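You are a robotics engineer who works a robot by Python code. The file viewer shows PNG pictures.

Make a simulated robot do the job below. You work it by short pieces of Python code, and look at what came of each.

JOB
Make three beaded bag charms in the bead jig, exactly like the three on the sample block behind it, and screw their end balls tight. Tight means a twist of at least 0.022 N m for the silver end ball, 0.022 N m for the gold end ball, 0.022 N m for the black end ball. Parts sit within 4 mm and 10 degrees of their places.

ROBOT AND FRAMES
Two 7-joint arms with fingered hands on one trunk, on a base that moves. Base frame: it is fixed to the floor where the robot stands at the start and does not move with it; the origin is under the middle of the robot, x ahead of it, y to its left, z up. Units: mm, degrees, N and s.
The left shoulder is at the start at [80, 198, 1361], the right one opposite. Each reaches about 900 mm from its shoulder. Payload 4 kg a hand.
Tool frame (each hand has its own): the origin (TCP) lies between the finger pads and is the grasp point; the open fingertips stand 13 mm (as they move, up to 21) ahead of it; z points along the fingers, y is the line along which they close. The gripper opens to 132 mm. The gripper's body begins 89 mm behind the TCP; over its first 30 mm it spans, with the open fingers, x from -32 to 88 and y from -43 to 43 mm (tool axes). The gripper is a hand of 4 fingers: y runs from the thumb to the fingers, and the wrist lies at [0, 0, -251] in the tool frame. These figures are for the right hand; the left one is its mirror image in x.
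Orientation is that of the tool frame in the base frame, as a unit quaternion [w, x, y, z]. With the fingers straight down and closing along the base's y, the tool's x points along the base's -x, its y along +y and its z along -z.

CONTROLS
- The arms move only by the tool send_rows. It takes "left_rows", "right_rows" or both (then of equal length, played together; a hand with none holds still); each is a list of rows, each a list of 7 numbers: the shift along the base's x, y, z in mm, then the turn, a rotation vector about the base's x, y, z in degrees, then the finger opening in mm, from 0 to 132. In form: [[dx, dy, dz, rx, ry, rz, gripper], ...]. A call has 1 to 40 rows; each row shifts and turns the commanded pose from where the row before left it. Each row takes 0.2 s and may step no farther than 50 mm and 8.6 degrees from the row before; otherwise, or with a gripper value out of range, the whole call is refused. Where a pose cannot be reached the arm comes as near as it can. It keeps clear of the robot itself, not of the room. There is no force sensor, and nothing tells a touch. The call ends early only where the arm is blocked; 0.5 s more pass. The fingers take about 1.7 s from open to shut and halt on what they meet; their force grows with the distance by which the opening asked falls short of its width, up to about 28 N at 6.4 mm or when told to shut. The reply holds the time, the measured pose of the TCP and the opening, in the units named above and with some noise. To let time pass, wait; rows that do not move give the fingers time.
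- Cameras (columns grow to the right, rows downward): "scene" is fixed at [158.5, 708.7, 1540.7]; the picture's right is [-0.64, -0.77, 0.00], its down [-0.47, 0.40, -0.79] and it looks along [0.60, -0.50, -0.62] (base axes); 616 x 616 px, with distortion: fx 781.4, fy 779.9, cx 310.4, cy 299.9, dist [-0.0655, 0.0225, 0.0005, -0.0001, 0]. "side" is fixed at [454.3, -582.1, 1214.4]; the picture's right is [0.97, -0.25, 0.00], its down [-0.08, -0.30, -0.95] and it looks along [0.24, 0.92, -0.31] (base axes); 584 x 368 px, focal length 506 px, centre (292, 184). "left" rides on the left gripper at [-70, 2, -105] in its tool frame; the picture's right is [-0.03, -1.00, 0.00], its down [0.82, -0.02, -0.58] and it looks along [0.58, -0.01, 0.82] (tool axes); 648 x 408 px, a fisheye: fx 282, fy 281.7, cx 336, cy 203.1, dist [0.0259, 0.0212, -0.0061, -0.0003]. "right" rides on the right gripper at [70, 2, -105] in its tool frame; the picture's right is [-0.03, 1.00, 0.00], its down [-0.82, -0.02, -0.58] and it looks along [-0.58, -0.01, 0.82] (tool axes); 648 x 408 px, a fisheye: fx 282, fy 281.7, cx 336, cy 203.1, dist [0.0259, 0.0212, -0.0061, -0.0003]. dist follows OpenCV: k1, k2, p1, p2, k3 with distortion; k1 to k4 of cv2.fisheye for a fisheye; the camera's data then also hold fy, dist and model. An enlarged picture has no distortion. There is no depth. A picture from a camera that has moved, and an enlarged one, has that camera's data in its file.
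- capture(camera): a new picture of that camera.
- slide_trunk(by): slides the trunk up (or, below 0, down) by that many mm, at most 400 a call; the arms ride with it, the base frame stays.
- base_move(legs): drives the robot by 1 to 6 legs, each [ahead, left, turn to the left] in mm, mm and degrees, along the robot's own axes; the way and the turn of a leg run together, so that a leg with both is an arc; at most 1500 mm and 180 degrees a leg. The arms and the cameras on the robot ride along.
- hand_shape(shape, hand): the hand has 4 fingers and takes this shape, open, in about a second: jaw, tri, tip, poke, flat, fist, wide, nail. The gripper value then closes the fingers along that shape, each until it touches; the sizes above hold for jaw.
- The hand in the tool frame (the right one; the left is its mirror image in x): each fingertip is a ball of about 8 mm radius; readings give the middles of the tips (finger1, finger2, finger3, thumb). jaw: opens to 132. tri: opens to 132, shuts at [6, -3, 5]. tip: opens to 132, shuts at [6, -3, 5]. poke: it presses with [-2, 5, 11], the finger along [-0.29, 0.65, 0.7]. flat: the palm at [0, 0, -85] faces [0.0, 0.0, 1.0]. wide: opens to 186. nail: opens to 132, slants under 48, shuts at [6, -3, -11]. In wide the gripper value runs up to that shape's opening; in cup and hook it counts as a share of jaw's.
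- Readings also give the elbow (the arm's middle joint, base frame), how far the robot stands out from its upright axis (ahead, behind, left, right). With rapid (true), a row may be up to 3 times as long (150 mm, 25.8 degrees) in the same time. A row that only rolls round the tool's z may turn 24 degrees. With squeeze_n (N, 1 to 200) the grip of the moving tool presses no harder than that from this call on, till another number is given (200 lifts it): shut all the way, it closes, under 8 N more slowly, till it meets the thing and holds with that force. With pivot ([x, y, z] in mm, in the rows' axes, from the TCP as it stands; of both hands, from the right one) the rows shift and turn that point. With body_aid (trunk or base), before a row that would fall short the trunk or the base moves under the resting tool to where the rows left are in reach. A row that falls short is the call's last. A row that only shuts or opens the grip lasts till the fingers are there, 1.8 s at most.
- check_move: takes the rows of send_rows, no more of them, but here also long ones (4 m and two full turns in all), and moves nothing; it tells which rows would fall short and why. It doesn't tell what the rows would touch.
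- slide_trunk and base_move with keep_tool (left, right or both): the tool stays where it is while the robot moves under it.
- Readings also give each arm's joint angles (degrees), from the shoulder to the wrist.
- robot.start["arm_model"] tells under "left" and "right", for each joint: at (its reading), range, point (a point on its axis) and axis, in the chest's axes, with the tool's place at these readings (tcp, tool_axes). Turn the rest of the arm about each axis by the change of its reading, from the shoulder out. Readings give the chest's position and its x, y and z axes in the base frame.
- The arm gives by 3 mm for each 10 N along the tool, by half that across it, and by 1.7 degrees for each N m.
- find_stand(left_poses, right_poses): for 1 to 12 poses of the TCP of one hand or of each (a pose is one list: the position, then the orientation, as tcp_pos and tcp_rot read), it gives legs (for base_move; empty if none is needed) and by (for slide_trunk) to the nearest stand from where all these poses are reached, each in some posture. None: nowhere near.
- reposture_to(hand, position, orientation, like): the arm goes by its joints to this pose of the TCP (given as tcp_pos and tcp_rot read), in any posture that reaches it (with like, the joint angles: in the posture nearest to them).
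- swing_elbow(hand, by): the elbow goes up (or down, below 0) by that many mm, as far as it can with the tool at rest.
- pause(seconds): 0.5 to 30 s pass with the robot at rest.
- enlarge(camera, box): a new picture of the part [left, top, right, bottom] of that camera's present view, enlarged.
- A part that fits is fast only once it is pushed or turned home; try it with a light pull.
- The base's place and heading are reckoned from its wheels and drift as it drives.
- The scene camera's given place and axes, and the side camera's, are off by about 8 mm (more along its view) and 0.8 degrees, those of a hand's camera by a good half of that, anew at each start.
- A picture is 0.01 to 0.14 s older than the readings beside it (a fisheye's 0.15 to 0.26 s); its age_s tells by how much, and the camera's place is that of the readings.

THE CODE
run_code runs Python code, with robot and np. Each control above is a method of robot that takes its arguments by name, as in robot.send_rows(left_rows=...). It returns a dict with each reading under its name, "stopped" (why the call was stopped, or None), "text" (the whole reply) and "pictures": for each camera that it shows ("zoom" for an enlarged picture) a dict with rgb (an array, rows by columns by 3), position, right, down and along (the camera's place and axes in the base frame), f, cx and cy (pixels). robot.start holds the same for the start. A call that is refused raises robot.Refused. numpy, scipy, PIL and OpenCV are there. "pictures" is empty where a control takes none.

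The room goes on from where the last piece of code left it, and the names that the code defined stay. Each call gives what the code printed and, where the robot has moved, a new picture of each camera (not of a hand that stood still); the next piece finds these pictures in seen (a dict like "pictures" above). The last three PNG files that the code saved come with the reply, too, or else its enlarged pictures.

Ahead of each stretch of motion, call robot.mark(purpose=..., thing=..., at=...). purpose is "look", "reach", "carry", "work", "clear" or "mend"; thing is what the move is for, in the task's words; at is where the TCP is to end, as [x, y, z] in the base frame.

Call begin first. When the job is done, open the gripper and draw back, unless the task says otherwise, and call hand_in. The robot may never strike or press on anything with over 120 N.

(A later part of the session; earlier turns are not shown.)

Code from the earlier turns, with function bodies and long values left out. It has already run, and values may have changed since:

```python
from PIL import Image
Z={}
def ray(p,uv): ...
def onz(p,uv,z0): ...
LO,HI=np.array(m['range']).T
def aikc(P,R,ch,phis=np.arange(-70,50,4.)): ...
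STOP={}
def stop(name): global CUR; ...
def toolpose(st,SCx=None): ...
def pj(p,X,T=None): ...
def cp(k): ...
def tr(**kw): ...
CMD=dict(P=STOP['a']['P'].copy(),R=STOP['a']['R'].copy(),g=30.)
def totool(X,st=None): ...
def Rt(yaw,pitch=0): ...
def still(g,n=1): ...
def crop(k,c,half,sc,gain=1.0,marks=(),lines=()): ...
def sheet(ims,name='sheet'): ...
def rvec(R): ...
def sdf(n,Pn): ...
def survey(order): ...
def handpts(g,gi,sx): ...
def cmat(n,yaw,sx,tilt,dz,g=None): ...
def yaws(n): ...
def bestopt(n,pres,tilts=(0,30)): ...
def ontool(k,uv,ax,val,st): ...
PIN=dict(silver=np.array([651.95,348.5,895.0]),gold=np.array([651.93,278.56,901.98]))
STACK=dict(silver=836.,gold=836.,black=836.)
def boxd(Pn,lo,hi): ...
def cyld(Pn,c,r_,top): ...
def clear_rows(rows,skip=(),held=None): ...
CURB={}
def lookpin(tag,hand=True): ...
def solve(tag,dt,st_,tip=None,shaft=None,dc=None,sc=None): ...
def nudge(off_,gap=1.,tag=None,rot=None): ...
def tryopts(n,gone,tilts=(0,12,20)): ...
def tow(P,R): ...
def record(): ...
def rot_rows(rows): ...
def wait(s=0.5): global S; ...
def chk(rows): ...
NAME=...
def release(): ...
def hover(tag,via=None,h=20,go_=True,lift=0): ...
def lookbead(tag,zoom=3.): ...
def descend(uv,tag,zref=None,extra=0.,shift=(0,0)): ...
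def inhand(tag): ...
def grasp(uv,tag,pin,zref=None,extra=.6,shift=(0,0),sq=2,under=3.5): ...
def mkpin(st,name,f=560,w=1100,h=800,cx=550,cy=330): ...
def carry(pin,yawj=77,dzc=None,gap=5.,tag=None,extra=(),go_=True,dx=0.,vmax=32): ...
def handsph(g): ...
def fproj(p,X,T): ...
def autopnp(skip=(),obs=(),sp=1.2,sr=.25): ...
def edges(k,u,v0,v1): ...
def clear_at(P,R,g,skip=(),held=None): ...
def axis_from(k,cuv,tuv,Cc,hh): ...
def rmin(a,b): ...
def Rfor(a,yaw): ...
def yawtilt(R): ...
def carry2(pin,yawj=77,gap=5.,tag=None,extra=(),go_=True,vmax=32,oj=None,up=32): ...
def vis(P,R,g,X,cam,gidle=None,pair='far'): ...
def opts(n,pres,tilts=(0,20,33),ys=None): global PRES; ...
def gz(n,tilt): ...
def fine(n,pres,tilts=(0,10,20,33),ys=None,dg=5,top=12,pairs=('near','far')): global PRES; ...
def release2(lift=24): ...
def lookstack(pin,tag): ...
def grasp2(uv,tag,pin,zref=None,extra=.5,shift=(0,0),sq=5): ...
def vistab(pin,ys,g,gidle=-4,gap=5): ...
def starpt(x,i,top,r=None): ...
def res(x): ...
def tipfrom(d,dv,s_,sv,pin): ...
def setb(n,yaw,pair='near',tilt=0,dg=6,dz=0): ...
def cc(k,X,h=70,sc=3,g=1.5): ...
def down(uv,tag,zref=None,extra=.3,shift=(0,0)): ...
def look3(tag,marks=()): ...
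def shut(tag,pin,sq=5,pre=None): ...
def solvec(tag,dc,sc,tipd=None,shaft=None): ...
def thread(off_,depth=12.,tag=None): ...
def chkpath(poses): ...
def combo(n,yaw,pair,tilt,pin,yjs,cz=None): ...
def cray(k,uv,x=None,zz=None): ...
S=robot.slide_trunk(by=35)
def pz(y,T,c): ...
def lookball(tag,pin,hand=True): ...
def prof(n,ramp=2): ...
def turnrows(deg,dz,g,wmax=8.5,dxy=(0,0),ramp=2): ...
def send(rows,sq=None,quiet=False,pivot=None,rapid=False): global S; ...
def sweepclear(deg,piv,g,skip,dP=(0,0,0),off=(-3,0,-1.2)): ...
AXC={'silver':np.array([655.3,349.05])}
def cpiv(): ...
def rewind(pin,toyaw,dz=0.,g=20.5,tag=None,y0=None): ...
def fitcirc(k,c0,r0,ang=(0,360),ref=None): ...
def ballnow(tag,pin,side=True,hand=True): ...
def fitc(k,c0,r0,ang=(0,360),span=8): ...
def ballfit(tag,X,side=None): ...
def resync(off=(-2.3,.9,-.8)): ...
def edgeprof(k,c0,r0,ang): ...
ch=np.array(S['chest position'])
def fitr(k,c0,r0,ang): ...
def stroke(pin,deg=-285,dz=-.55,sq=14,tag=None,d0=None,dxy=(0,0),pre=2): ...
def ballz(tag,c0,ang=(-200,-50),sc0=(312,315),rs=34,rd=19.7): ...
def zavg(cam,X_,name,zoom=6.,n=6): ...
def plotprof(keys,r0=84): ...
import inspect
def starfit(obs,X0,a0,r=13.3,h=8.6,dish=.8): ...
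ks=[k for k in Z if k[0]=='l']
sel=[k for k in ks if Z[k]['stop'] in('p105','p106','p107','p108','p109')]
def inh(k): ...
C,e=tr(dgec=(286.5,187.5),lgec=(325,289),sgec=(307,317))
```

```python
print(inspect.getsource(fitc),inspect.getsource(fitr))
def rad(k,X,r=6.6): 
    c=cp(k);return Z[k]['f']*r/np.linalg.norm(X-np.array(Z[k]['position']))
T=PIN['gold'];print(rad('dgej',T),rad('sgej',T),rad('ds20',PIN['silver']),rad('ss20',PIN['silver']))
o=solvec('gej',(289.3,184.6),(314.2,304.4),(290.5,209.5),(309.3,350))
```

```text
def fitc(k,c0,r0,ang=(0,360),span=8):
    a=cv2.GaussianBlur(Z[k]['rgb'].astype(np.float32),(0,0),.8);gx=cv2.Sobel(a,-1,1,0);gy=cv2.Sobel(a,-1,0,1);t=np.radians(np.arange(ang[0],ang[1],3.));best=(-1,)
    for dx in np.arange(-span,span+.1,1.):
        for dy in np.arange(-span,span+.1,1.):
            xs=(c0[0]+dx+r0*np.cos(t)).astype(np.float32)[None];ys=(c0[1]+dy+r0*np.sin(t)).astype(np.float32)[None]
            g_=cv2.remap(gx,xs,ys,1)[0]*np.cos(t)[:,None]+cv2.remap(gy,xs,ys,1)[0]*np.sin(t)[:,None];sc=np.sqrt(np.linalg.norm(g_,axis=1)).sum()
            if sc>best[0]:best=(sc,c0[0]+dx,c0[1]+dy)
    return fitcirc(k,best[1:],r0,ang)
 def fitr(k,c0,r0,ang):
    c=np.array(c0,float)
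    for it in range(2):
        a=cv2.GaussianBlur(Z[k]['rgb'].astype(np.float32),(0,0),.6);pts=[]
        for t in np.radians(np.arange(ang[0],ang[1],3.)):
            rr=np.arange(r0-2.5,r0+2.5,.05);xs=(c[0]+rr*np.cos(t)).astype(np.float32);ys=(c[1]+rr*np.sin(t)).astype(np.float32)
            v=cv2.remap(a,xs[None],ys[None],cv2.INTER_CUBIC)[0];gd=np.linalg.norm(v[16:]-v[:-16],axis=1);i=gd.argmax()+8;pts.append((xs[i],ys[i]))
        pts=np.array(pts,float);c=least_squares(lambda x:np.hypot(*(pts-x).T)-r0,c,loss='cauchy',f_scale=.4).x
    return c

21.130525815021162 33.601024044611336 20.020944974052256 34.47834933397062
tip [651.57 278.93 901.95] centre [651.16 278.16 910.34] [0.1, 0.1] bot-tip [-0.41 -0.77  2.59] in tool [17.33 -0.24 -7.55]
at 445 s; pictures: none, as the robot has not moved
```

```python
print([ (j['range']) for j in robot.start['arm_model']['left']['joints']] if 'joints' in robot.start['arm_model']['left'] else LO,HI)
print(STACK)
PV0=CURB['c']*[1,0,1]
for g_ in(6,20.5): print(sweepclear(-140,PV0,g_,('goldpin','goldstack'),dP=(0,0,-8),off=(-3.6,0,-3)),sweepclear(200,PV0,g_,('goldpin','goldstack'),dP=(0,0,-8),off=(-3.6,0,-3)))
X=PIN['gold']+[0,0,3]
for yw in(-40,-30,-20,-10,0,10,305,315,325):
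    R_=Rt(yw,0);print(yw,aikc(X-R_@PV0,R_,ch))
```

```text
[-107.  -66.  -26.    2. -164. -164. -172.] [107. 124.  95. 147. 164. 164. 172.]
{'silver': 903.0, 'gold': 897.4, 'black': 836.0}
(5.0, 'silverstack', -62) (4.7, 'silverstack', 10)
(3.4, 'silverstack', -69) (2.9, 'silverstack', 14)
-40 (np.float64(6.721598806963627), np.float64(-2.0), array([  -3.7 ,  -53.9 ,   88.28,   60.31,  141.17,  116.3 , -165.14]))
-30 (np.float64(12.9244925721936), np.float64(2.0), array([  -3.21,  -48.28,   78.55,   68.42,  137.73,  122.38, -159.08]))
-20 (np.float64(18.432105353981427), np.float64(6.0), array([  -2.68,  -42.11,   67.95,   76.84,  133.76,  128.83, -153.57]))
-10 (np.float64(24.033076795240696), np.float64(6.0), array([  -2.12,  -41.97,   67.96,   76.7 ,  133.76,  128.83, -144.12]))
0 (np.float64(29.554350623329654), np.float64(10.0), array([  -1.55,  -35.19,   56.1 ,   85.77,  129.08,  135.81, -139.37]))
10 (np.float64(30.564981964600435), np.float64(14.0), array([  -0.99,  -27.32,   42.22,   95.78,  123.31,  143.62, -135.7 ]))
305 (np.float64(16.49751250299623), np.float64(18.0), array([ -4.32, -18.23,  24.16, 108.76, 115.66, 153.  , 154.97]))
315 (np.float64(7.429745806926007), np.float64(18.0), array([ -3.92, -17.84,  24.14, 108.39, 115.66, 153.  , 164.57]))
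325 (np.float64(8.174591296464627), np.float64(2.0), array([  -3.46,  -48.44,   78.53,   68.6 ,  137.73,  122.38, -163.83]))
at 445 s; pictures: none, as the robot has not moved
```

```python
send([[.41,.77,-1.2,0,0,0,0],[0,0,-1.0,0,0,0,0],[0,0,-1.4,0,0,0,0],[0,0,-1.2,0,0,0,0],[0,0,-.6,0,0,0,0]]+still(0,2))
lookball('g1','gold');print(S['left_fingertips'])
```

```text
p175 n 7 t 446.7 None P [644.69 295.83 896.68] P-cmd [-2.91  0.92 -3.31] dR [-0.31  0.21 -0.15] q [  1. -43.  62.  84. 133. 131. -24.] tips y [4.0, 10.1, -11.6, -6.8]
dg1 crop origin 250 147 scale 6
sg1 crop origin 250 249 scale 4
lg1 crop origin 214 158 scale 2
[[-17.4, 4.0, -12.5], [17.6, 10.1, -12.3], [17.7, -11.6, -12.1], [-17.9, -6.8, -12.1]]
at 447 s; pictures: scene, left, side, sheet.png
```

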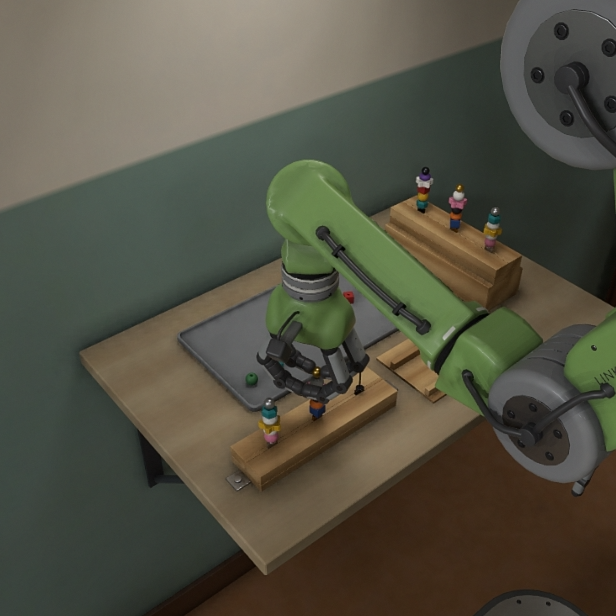

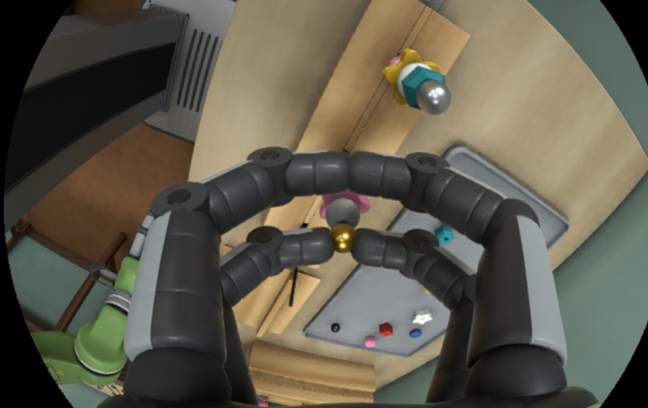

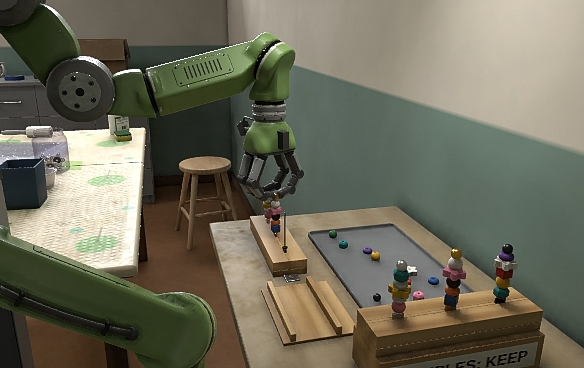

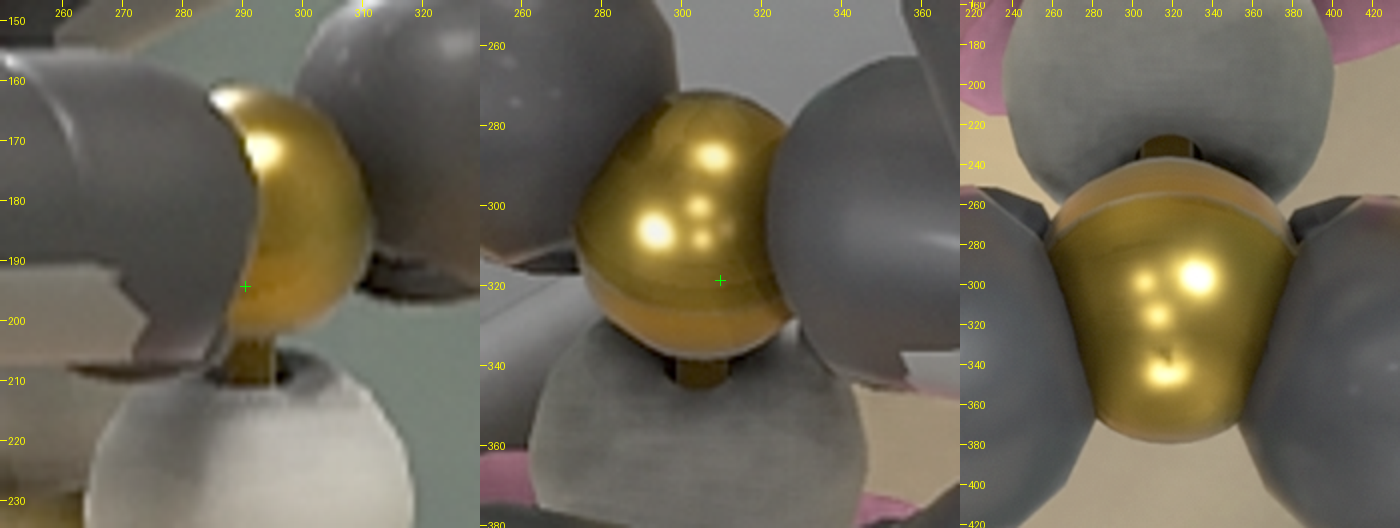

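```python
X=ballz('g1',(290.5,182),ang=(-80,70),sc0=(307,305),rs=33.3,rd=20.9)
print(X-PIN['gold'],totool(X),cpiv(),CMD['P']+CMD['R']@CURB['c'],yawtilt(CMD['R']))
# white bead height now vs before
w1=fitc('dg1',(291,232),27,(-170,-10),span=6);w0=fitc('dgej',(290,249),27,(-170,-10),span=6)
print(onz(cp('dg1'),w1[:2],890),w1,w0)
for k,w in(('dg1',w1),('dgej',w0)):
    o_,d_=ray(cp(k),w[:2]);print(o_+d_*(279-o_[1])/d_[1])
```

```text
ball [290.52 183.1 ] [306.29 305.11  33.14] [651.89 279.45 905.52] [0.2, 0.2]
[0.31 0.52 3.57] [17.95  0.47 -8.69] [655.25 278.66 909.08] [655.79 279.97 909.35] (np.float64(115.00196492470491), np.float64(-0.2761579712632292))
[651.64 278.72 890.  ] [291.07 231.15  27.48] [290.52 248.51  27.18]
[651.71 279.   889.89]
[651.52 279.   888.85]
at 447 s; pictures: none, as the robot has not moved
```

```python
robot.mark(purpose='work',thing='gold end ball',at=list(CMD['P']))
PIV=np.array([17.6,0,-9.])
TURN={'gold':0}
r_=stroke('gold',deg=-105,dz=-1.2,sq=14,tag='g2',dxy=(-.2,-.3),pre=0);TURN['gold']+=105
```

```text
p176 n 17 t 450.3 None P [667.77 281.58 895.52] P-cmd [-4.39 -0.25 -3.27] dR [ 0.18  0.3  -0.27] q [  -2.  -45.   76.   68.  136.  124. -122.] tips y [4.0, 10.1, -11.6, -6.8]
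pivot cmd [654.88 278.73 907.88] [[-17.4, 4.0, -12.5], [17.6, 10.1, -12.3], [17.7, -11.6, -12.1], [-17.9, -6.8, -12.1]] [290.4, 91.0, 1380.4]
dg2 crop origin 250 147 scale 6
sg2 crop origin 250 249 scale 4
lg2 crop origin 214 158 scale 2
at 450 s; pictures: scene, left, side, sheet.png, held.png
```

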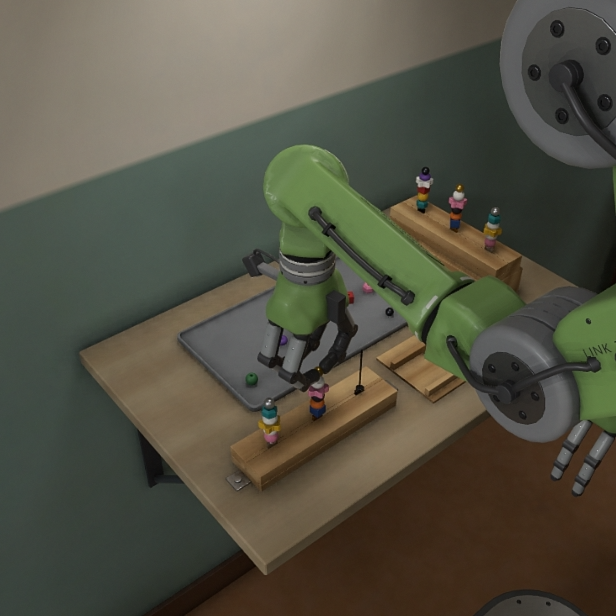

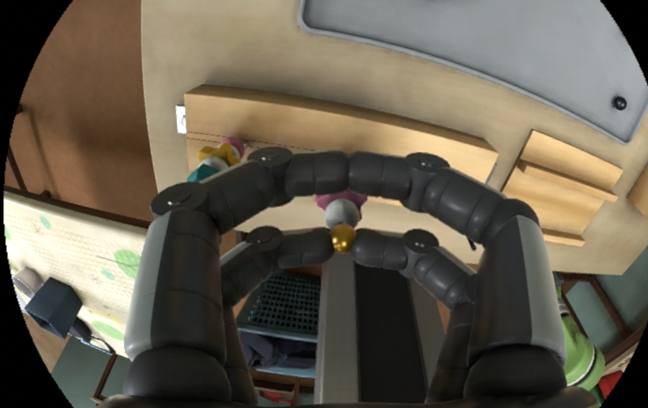

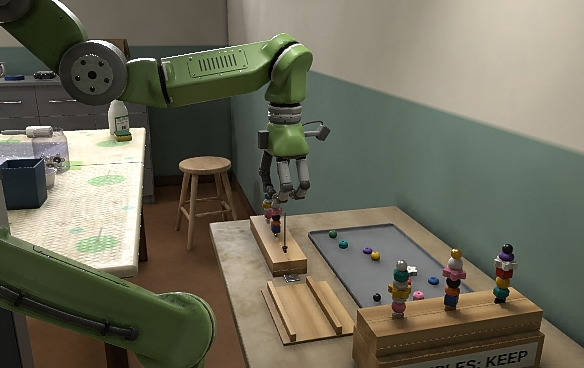

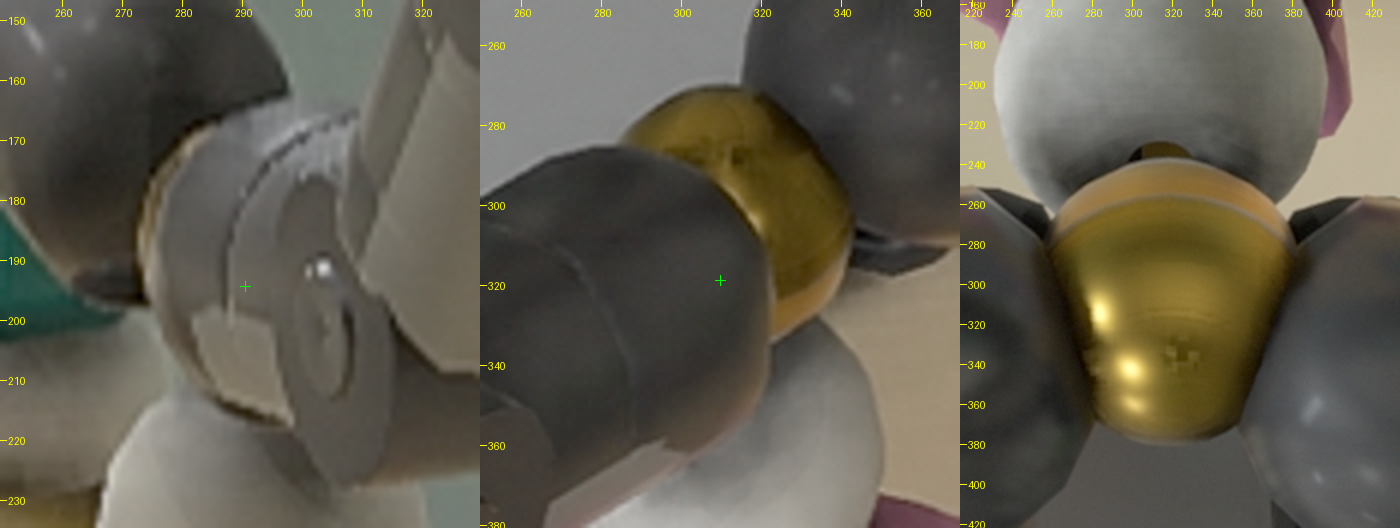

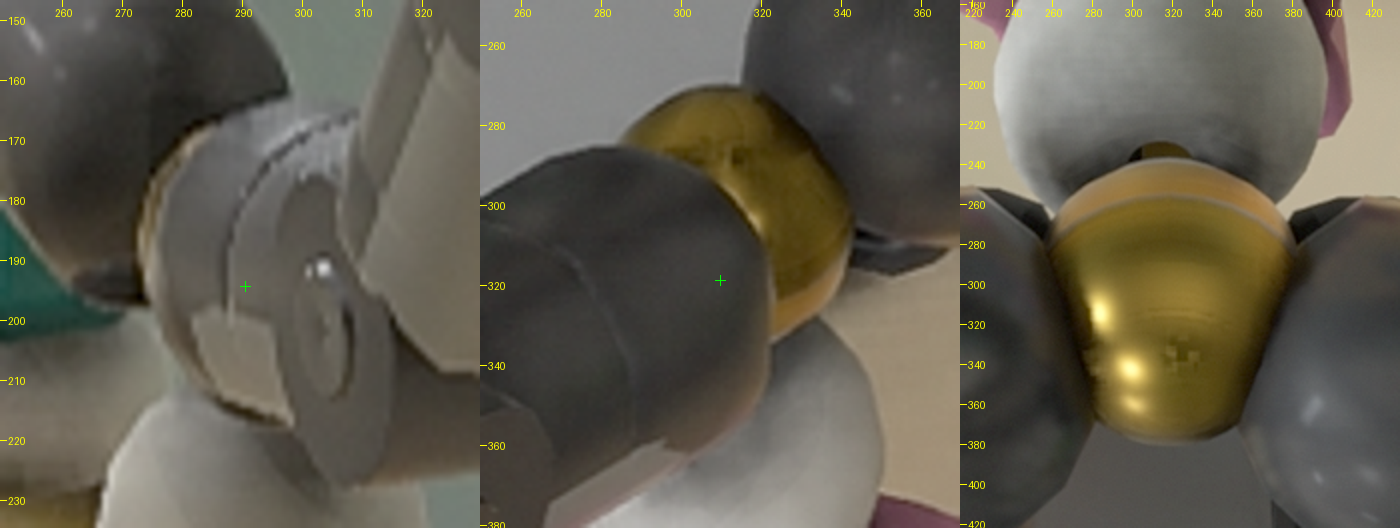

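```python
send(still(20.5,2),sq=200);lookball('g3','gold')
```

```text
p177 n 2 t 451.4 None P [667.81 281.59 895.33] P-cmd [-4.35 -0.25 -3.46] dR [ 0.18  0.31 -0.21] q [  -2.  -45.   76.   68.  136.  124. -122.] tips y [17.6, 18.9, -18.8, -17.7]
dg3 crop origin 250 147 scale 6
sg3 crop origin 250 249 scale 4
lg3 crop origin 214 158 scale 2
at 451 s; pictures: scene, left, side, sheet.png
```

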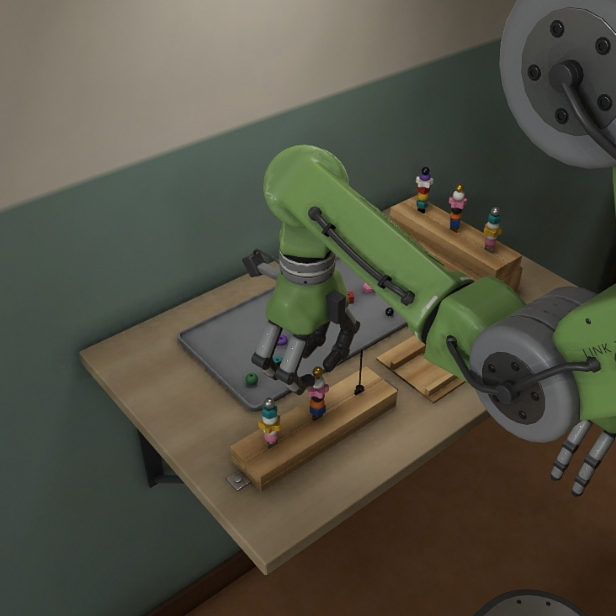

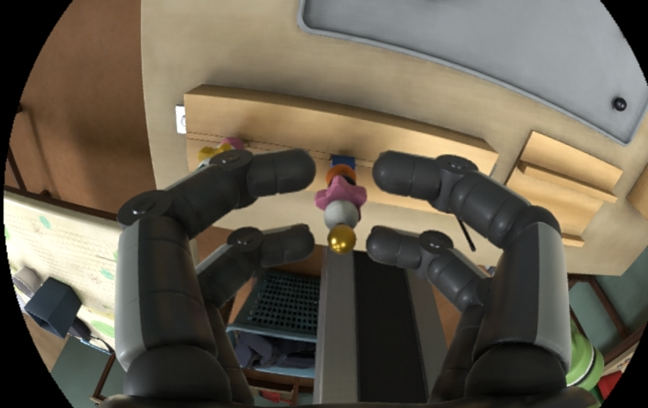

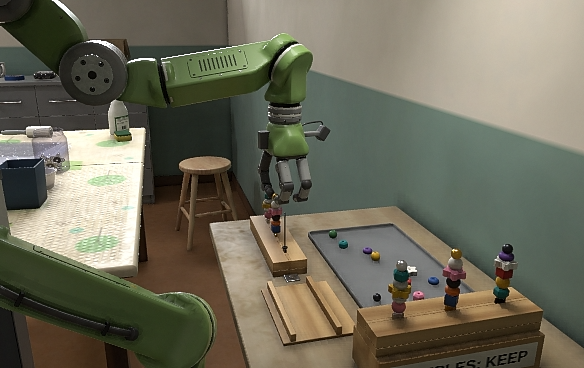

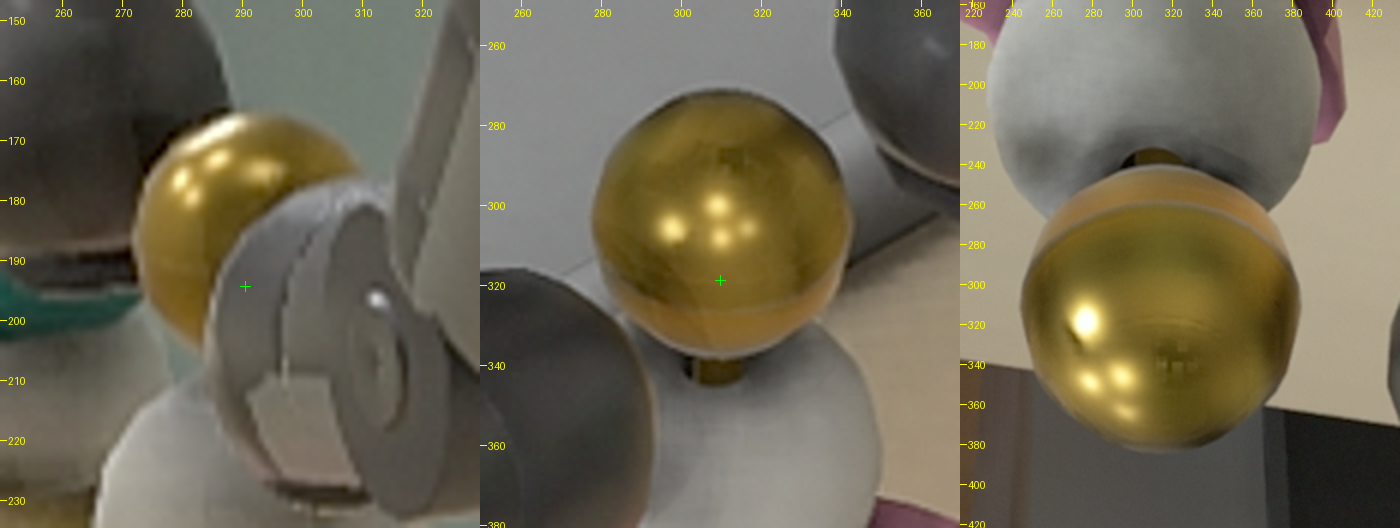

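```python
X=ballz('g3',(292.7,186.5),ang=(-220,-60),sc0=(310,305),rs=33.3,rd=20.9);print('z-tip',X[2]-PIN['gold'][2],totool(X))
l_=fitc('lg3',(314,312),69.5,span=10);print(l_,cray('lg3',l_[:2],zz=-9.3))
print(AXC,PIN['silver'])
for k in ['lsc5','lsc6','lsc7','lsc8','lsc9','lsd1','lsd2']:
    st=STOP[Z[k]['stop']];print(k,round(yawtilt(st['cmd'][1])[0]),st['cmd'][0]+st['cmd'][1]@np.array([18,0,-9]),st['P']+st['R']@np.array([18,0,-9]),st['tips'][1][1])
```

```text
ball [292.55 186.55] [309.93 304.52  32.87] [652.22 278.26 904.75] [0.2, 0.2]
z-tip 2.8001358038177386 [16.02 -0.53 -9.27]
[313.98 310.04  69.84] [16.95 -0.34 -9.3 ]
{'silver': array([655.1 , 349.55])} [651.7 348.4 895.2]
lsc5 -13 [654.52 349.23 899.04] [652.09 350.38 898.79] 19.1
lsc6 -68 [656.5  348.7  897.84] [654.04 349.16 897.02] 17.9
lsc7 -13 [656.5  348.7  897.14] [654.8  349.44 896.18] 10.9
lsc8 -13 [656.5  348.7  897.14] [654.49 349.34 896.06] 19.2
lsc9 -55 [655.8 349.1 897.6] [653.55 349.57 897.15] 19.2
lsd1 10 [656.1  349.1  897.05] [654.4  349.96 896.23] 11.3
lsd2 10 [656.1  349.1  897.05] [654.19 349.96 895.91] 19.2
at 451 s; pictures: none, as the robot has not moved
```

```python
PIV=np.array([18.,0,-9.]);AXC['gold']=np.array([655.9,279.0])
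rewind('gold',305,dz=.7,tag='g4',y0=10)
```

```text
p178 n 22 t 455.9 None P [663.51 263.55 895.06] P-cmd [-2.74 -0.78 -4.43] dR [ 0.38  0.03 -0.1 ] q [ -6. -19.  27. 105. 119. 148. 160.] tips y [17.6, 18.9, -18.8, -17.7]
pivot cmd [655.9  279.   908.58] yaw 305
dg4 crop origin 250 147 scale 6
sg4 crop origin 250 249 scale 4
lg4 crop origin 214 158 scale 2
at 456 s; pictures: scene, left, side, sheet.png
```

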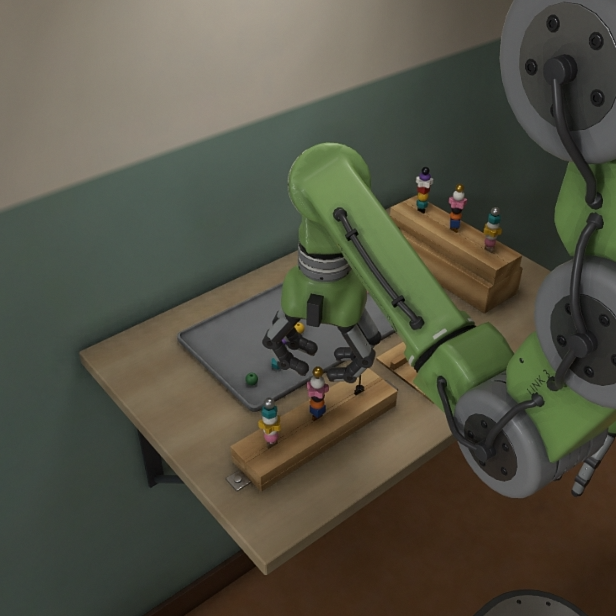

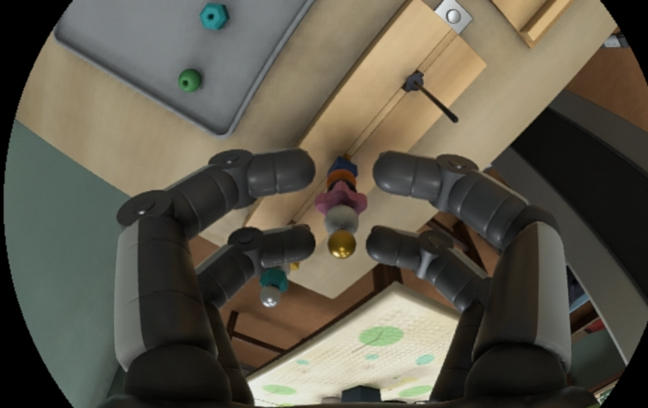

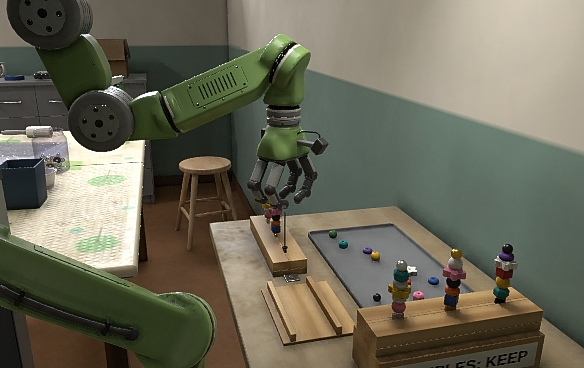

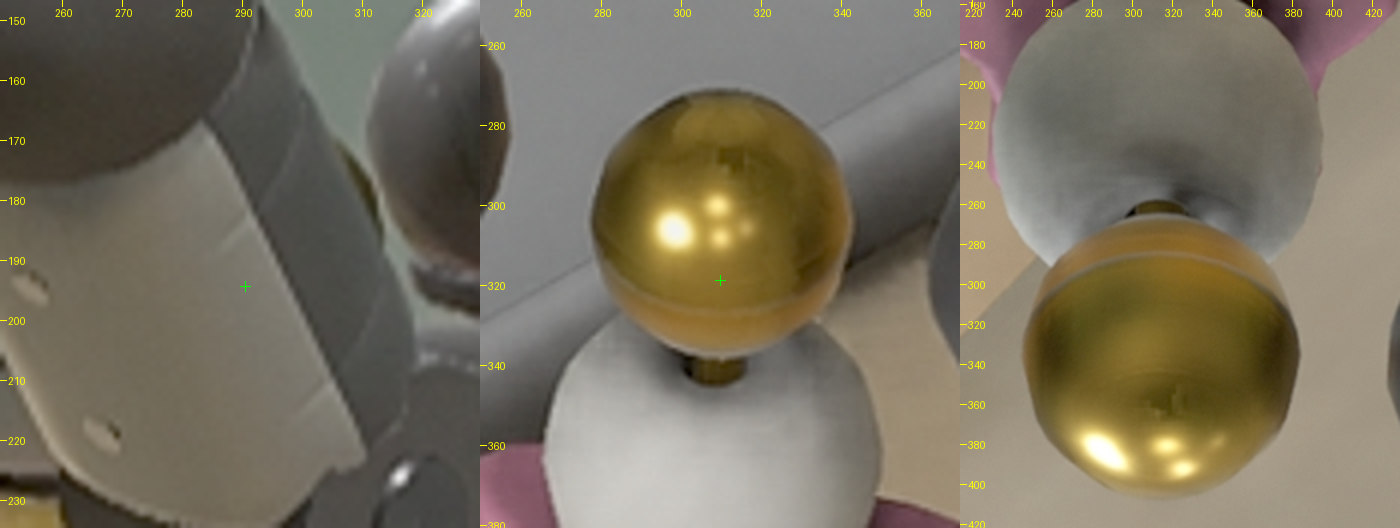

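```python
def regrip(tag,X,l0,want=(18.7,-.1,-9.5)):
    l_=fitc('l'+tag,l0,69.5,span=12);zt=totool(X)[2];c=cray('l'+tag,l_[:2],zz=zt);P,R=toolpose(CUR);d=R@(c-np.array(want));print('hand',l_,'ball in tool',c,'fixed cams',totool(X),'move',d);return d
d=regrip('g4',X,(314.5,335))
assert np.linalg.norm(d)<2
r_=stroke('gold',deg=-295,dz=-.5-.8,sq=14,tag='g5',d0=list(d),pre=2);TURN['gold']+=295
print(yawtilt(CMD['R']))
```

```text
hand [313.67 335.36  69.63] ball in tool [19.94 -0.41 -9.5 ] fixed cams [18.63 -0.75 -9.5 ] move [-0.97  0.84  0.01]
p179 n 40 t 465.4 None P [669.99 283.26 894.93] P-cmd [-2.62  0.23 -3.27] dR [ 0.22  0.31 -0.42] q [  -2.  -42.   72.   70.  136.  125. -123.] tips y [4.1, 11.1, -12.1, -7.1]
pivot cmd [654.93 279.84 907.29] [[-18.1, 4.1, -11.8], [18.5, 11.1, -12.3], [18.3, -12.1, -11.9], [-17.9, -7.1, -11.9]] [289.5, 89.4, 1384.7]
dg5 crop origin 250 147 scale 6
sg5 crop origin 250 249 scale 4
lg5 crop origin 214 158 scale 2
(np.float64(10.001964924704946), np.float64(-0.27615797126322866))
at 465 s; pictures: scene, left, side, sheet.png, held.png
```

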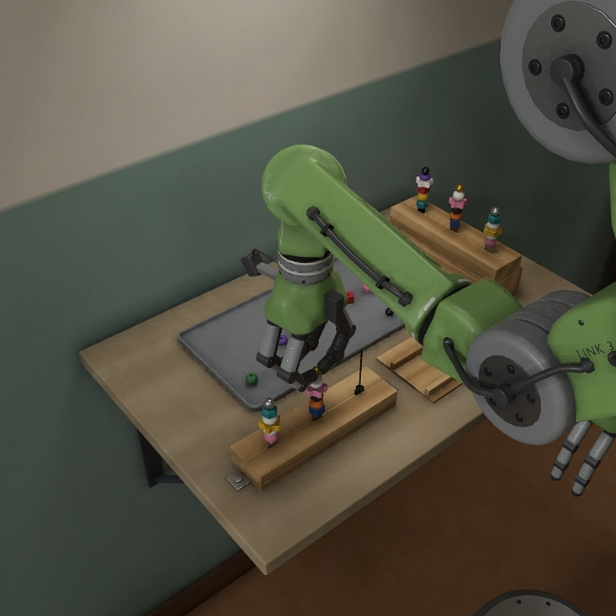

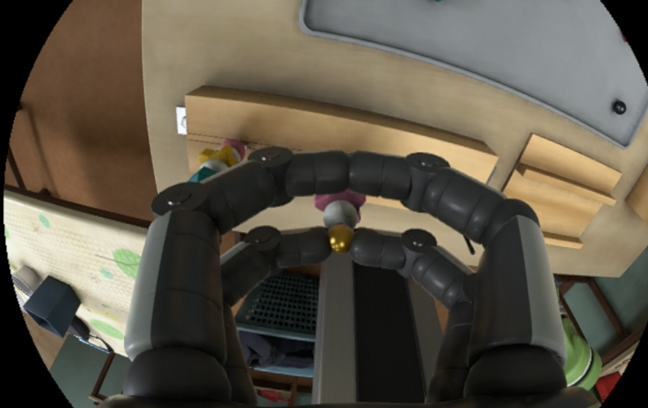

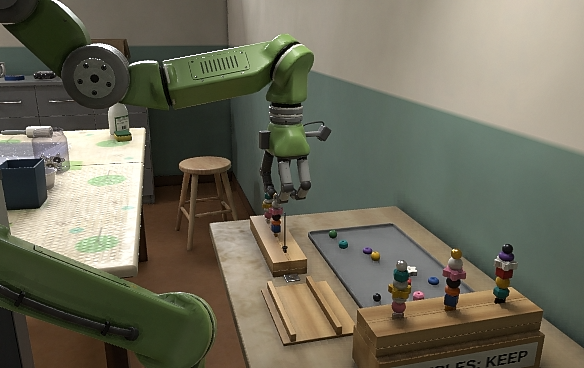

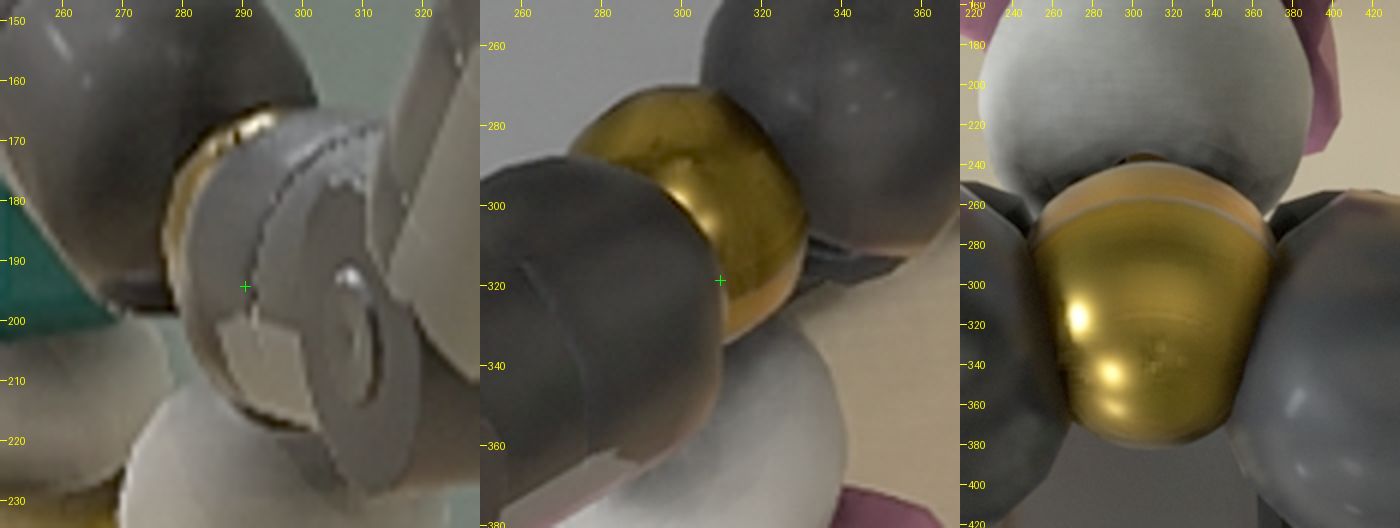

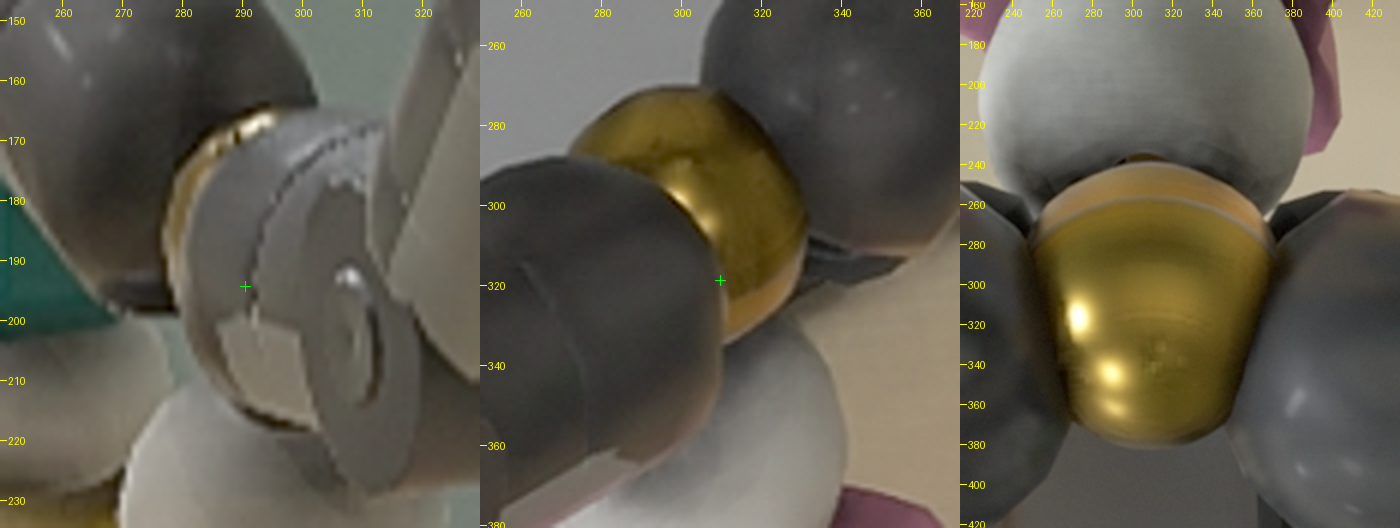

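```python
send(still(20.5,2),sq=200,quiet=True);lookball('g6','gold');Image.open('sheet.png').copy().save('held.png')
def gz_(tag,pin,rd,rs):
    T=PIN[pin]+[0,0,2];s_=fitc('s'+tag,pj(Z['s'+tag],T),rs,span=18);X0=onz(cp('s'+tag),s_[:2],T[2])
    X=ballz(tag,pj(Z['d'+tag],X0),ang=(-220,-60),sc0=s_[:2],rs=rs,rd=rd);print('z-tip',X[2]-PIN[pin][2],'tool',totool(X));return X
X=gz_('g6','gold',20.9,33.3)
AXC['gold']=np.array([655.2,279.6])+(X[:2]-[652.22,278.26])
rewind('gold',305,dz=.8,tag='g7',y0=10)
```

```text
dg6 crop origin 250 147 scale 6
sg6 crop origin 250 249 scale 4
lg6 crop origin 214 158 scale 2
ball [292.01 187.71] [308.62 307.4   32.77] [652.14 278.65 904.25] [0.2, 0.2]
z-tip 2.30314520283639 tool [18.5  -1.55 -9.17]
p181 n 22 t 471.0 None P [663.15 266.55 895.11] P-cmd [-2.32  1.23 -3.89] dR [ 0.7   0.   -0.13] q [ -6. -17.  22. 108. 118. 149. 159.] tips y [17.7, 18.7, -18.9, -18.0]
pivot cmd [655.12 279.99 908.09] yaw 305
dg7 crop origin 250 147 scale 6
sg7 crop origin 250 249 scale 4
lg7 crop origin 214 158 scale 2
at 471 s; pictures: scene, left, side, held.png, sheet.png
```

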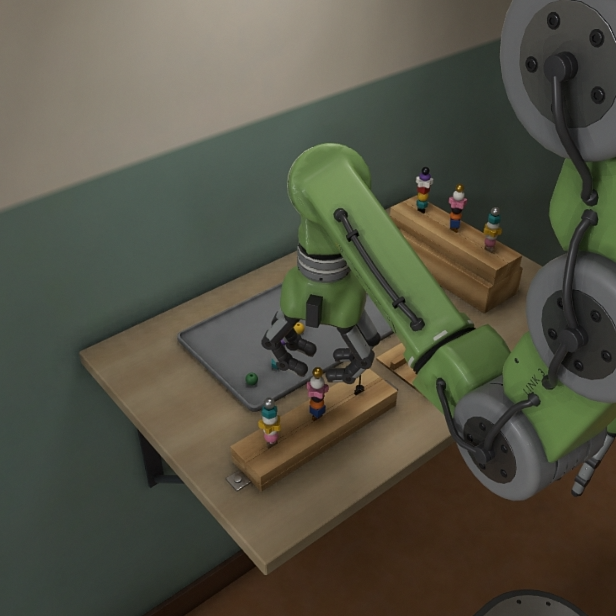

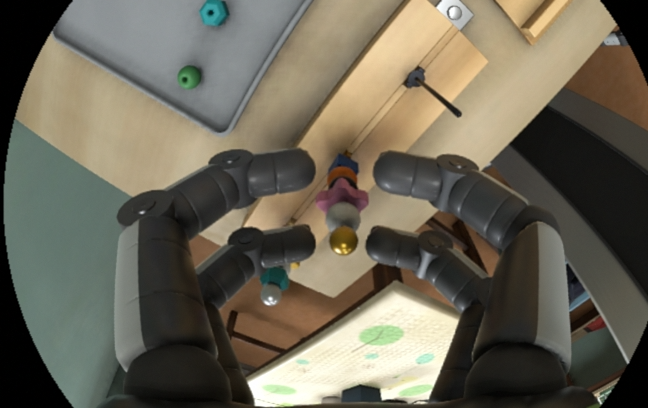

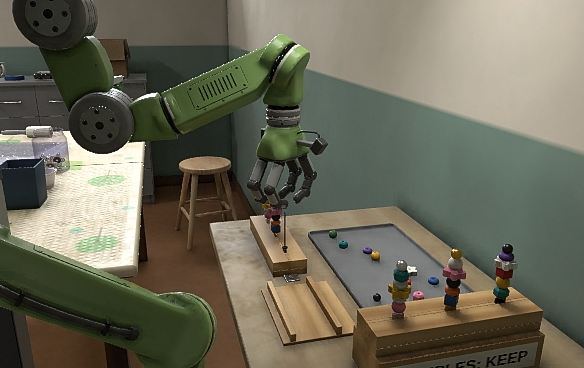

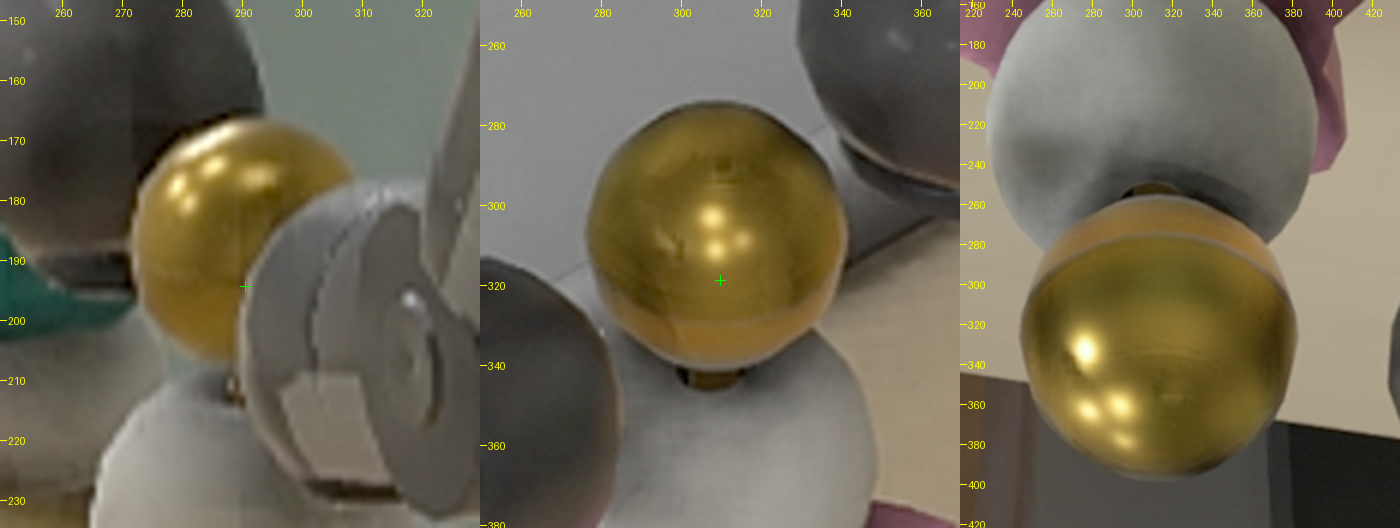

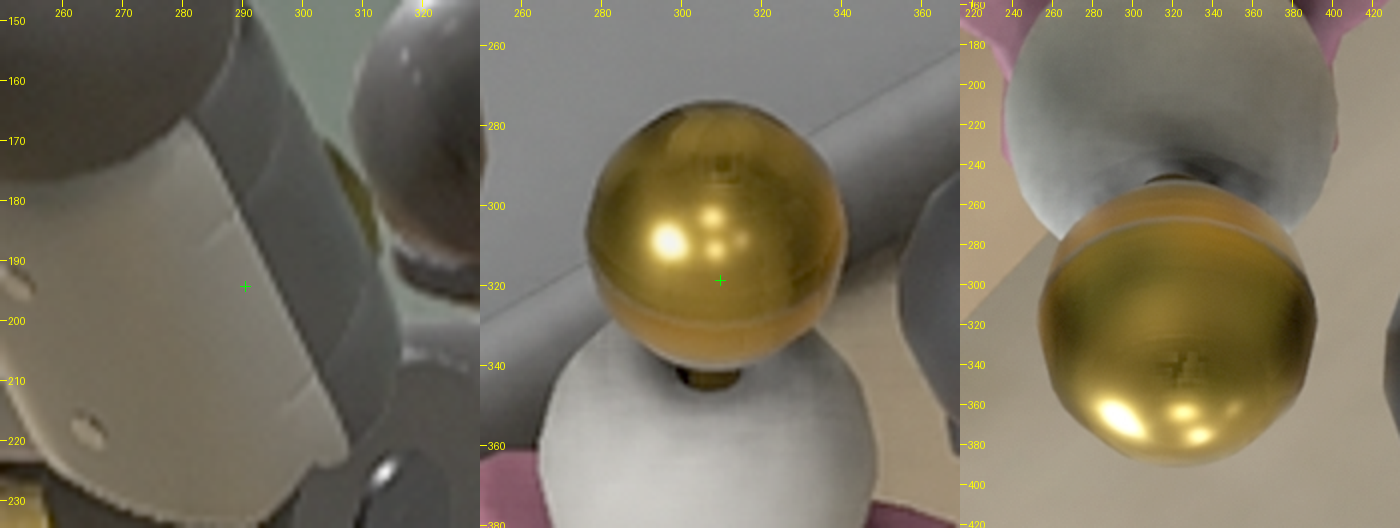

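```python
d=regrip('g7',X,(322,319),want=(18.7,-.3,-9.4))
assert np.linalg.norm(d)<2
r_=stroke('gold',deg=-295,dz=-1.2,sq=14,tag='g8',d0=list(d),pre=2,dxy=(-.5,-.5));TURN['gold']+=295
l_=fitc('lg8',(314,311),69.5,span=20);print('held',l_,cray('lg8',l_[:2],zz=-9.3))
```

```text
hand [322.07 318.84  70.02] ball in tool [18.37 -1.14 -8.93] fixed cams [16.36 -1.99 -8.93] move [-0.5  -0.74 -0.49]
p182 n 40 t 480.5 None P [668.9  280.73 895.82] P-cmd [-2.89 -1.19 -1.49] dR [ 0.34  0.41 -0.45] q [  -3.  -40.   68.   74.  134.  127. -124.] tips y [4.0, 10.9, -10.7, -7.3]
pivot cmd [654.12 278.74 906.4 ] [[-18.3, 4.0, -12.0], [18.4, 10.9, -12.6], [18.1, -10.7, -11.3], [-17.6, -7.3, -11.4]] [289.4, 89.4, 1385.2]
dg8 crop origin 250 147 scale 6
sg8 crop origin 250 249 scale 4
lg8 crop origin 214 158 scale 2
held [310.46 312.05  69.43] [17.2  -0.02 -9.3 ]
at 480 s; pictures: scene, left, side, sheet.png, held.png
```

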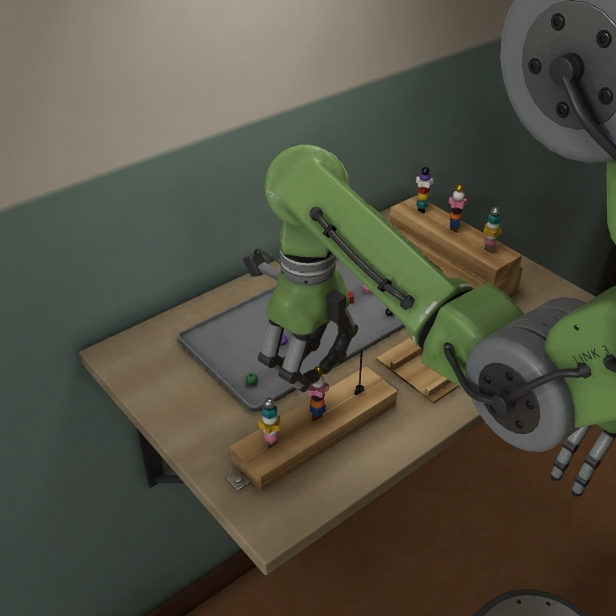

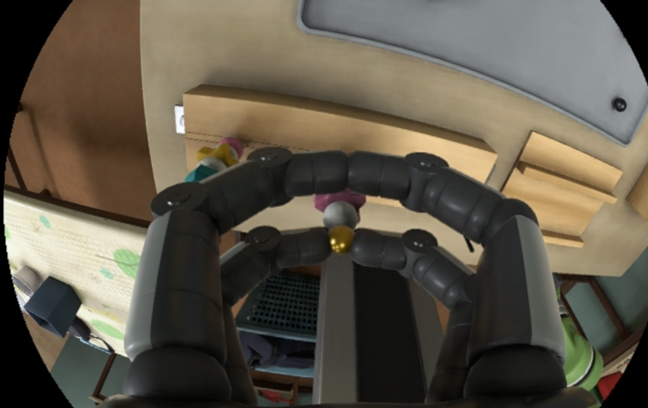

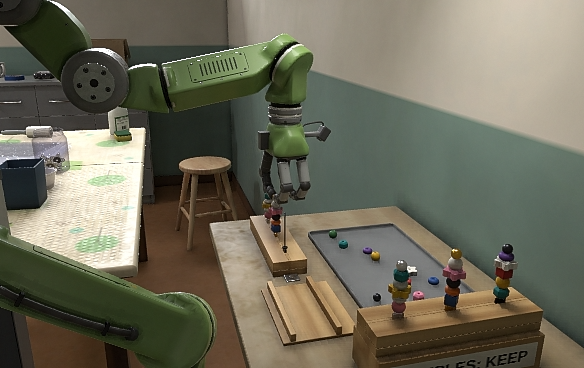

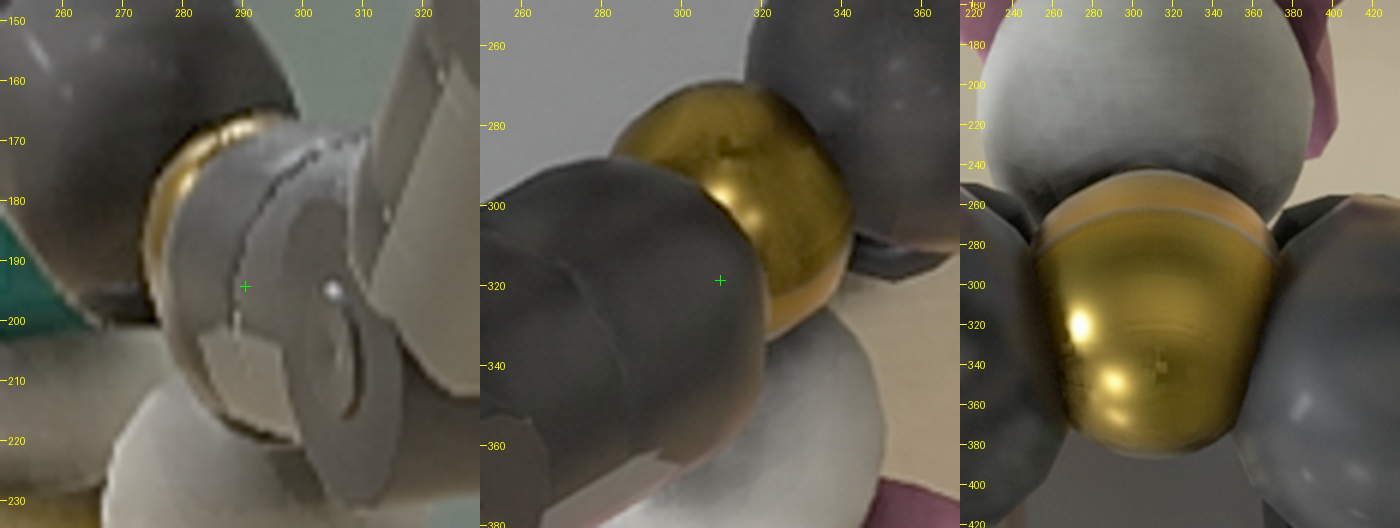

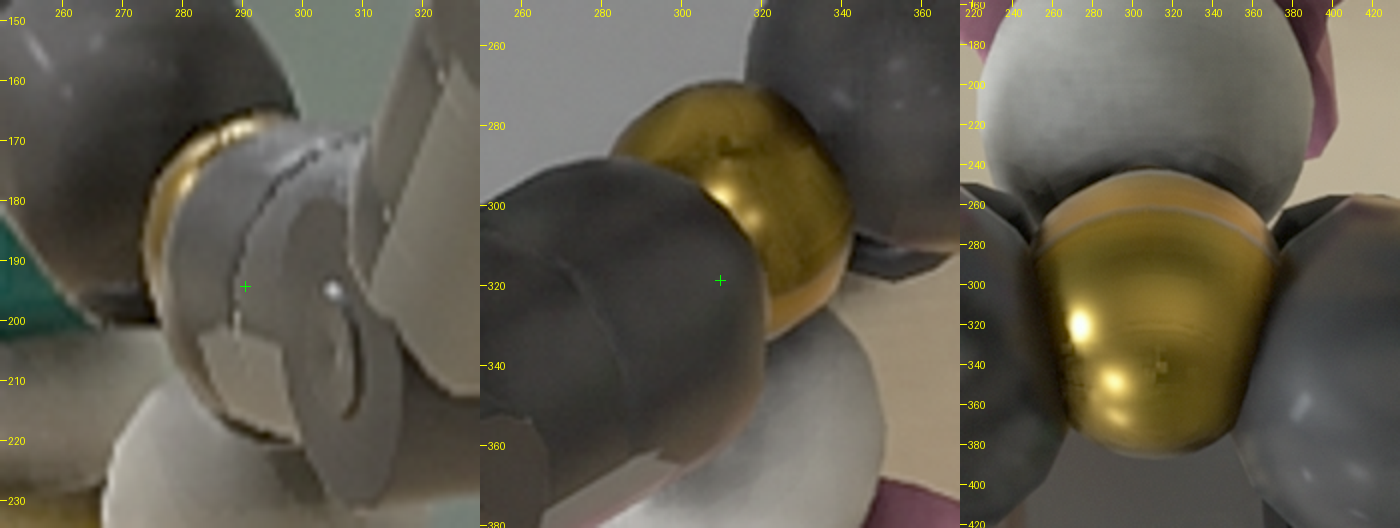

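```python
send(still(20.5,2),sq=200,quiet=True);lookball('g9','gold');Image.open('sheet.png').copy().save('held.png')
X=gz_('g9','gold',20.9,33.3)
AXC['gold']=np.array([654.9,279.3])+(X[:2]-[652.14,278.65])
rewind('gold',305,dz=.8,tag='g10',y0=10)
```

```text
dg9 crop origin 250 147 scale 6
sg9 crop origin 250 249 scale 4
lg9 crop origin 214 158 scale 2
ball [292.19 189.67] [310.12 308.39  32.86] [652.12 278.27 903.76] [0.2, 0.2]
z-tip 1.8058094996667933 tool [17.06  0.4  -7.74]
p184 n 22 t 486.2 None P [662.23 264.15 894.19] P-cmd [-3.   -0.1  -3.92] dR [ 0.31 -0.22 -0.28] q [ -6. -15.  18. 110. 117. 150. 158.] tips y [17.5, 17.9, -18.8, -18.0]
pivot cmd [654.88 278.92 907.2 ] yaw 305
dg10 crop origin 250 147 scale 6
sg10 crop origin 250 249 scale 4
lg10 crop origin 214 158 scale 2
at 486 s; pictures: scene, left, side, held.png, sheet.png
```

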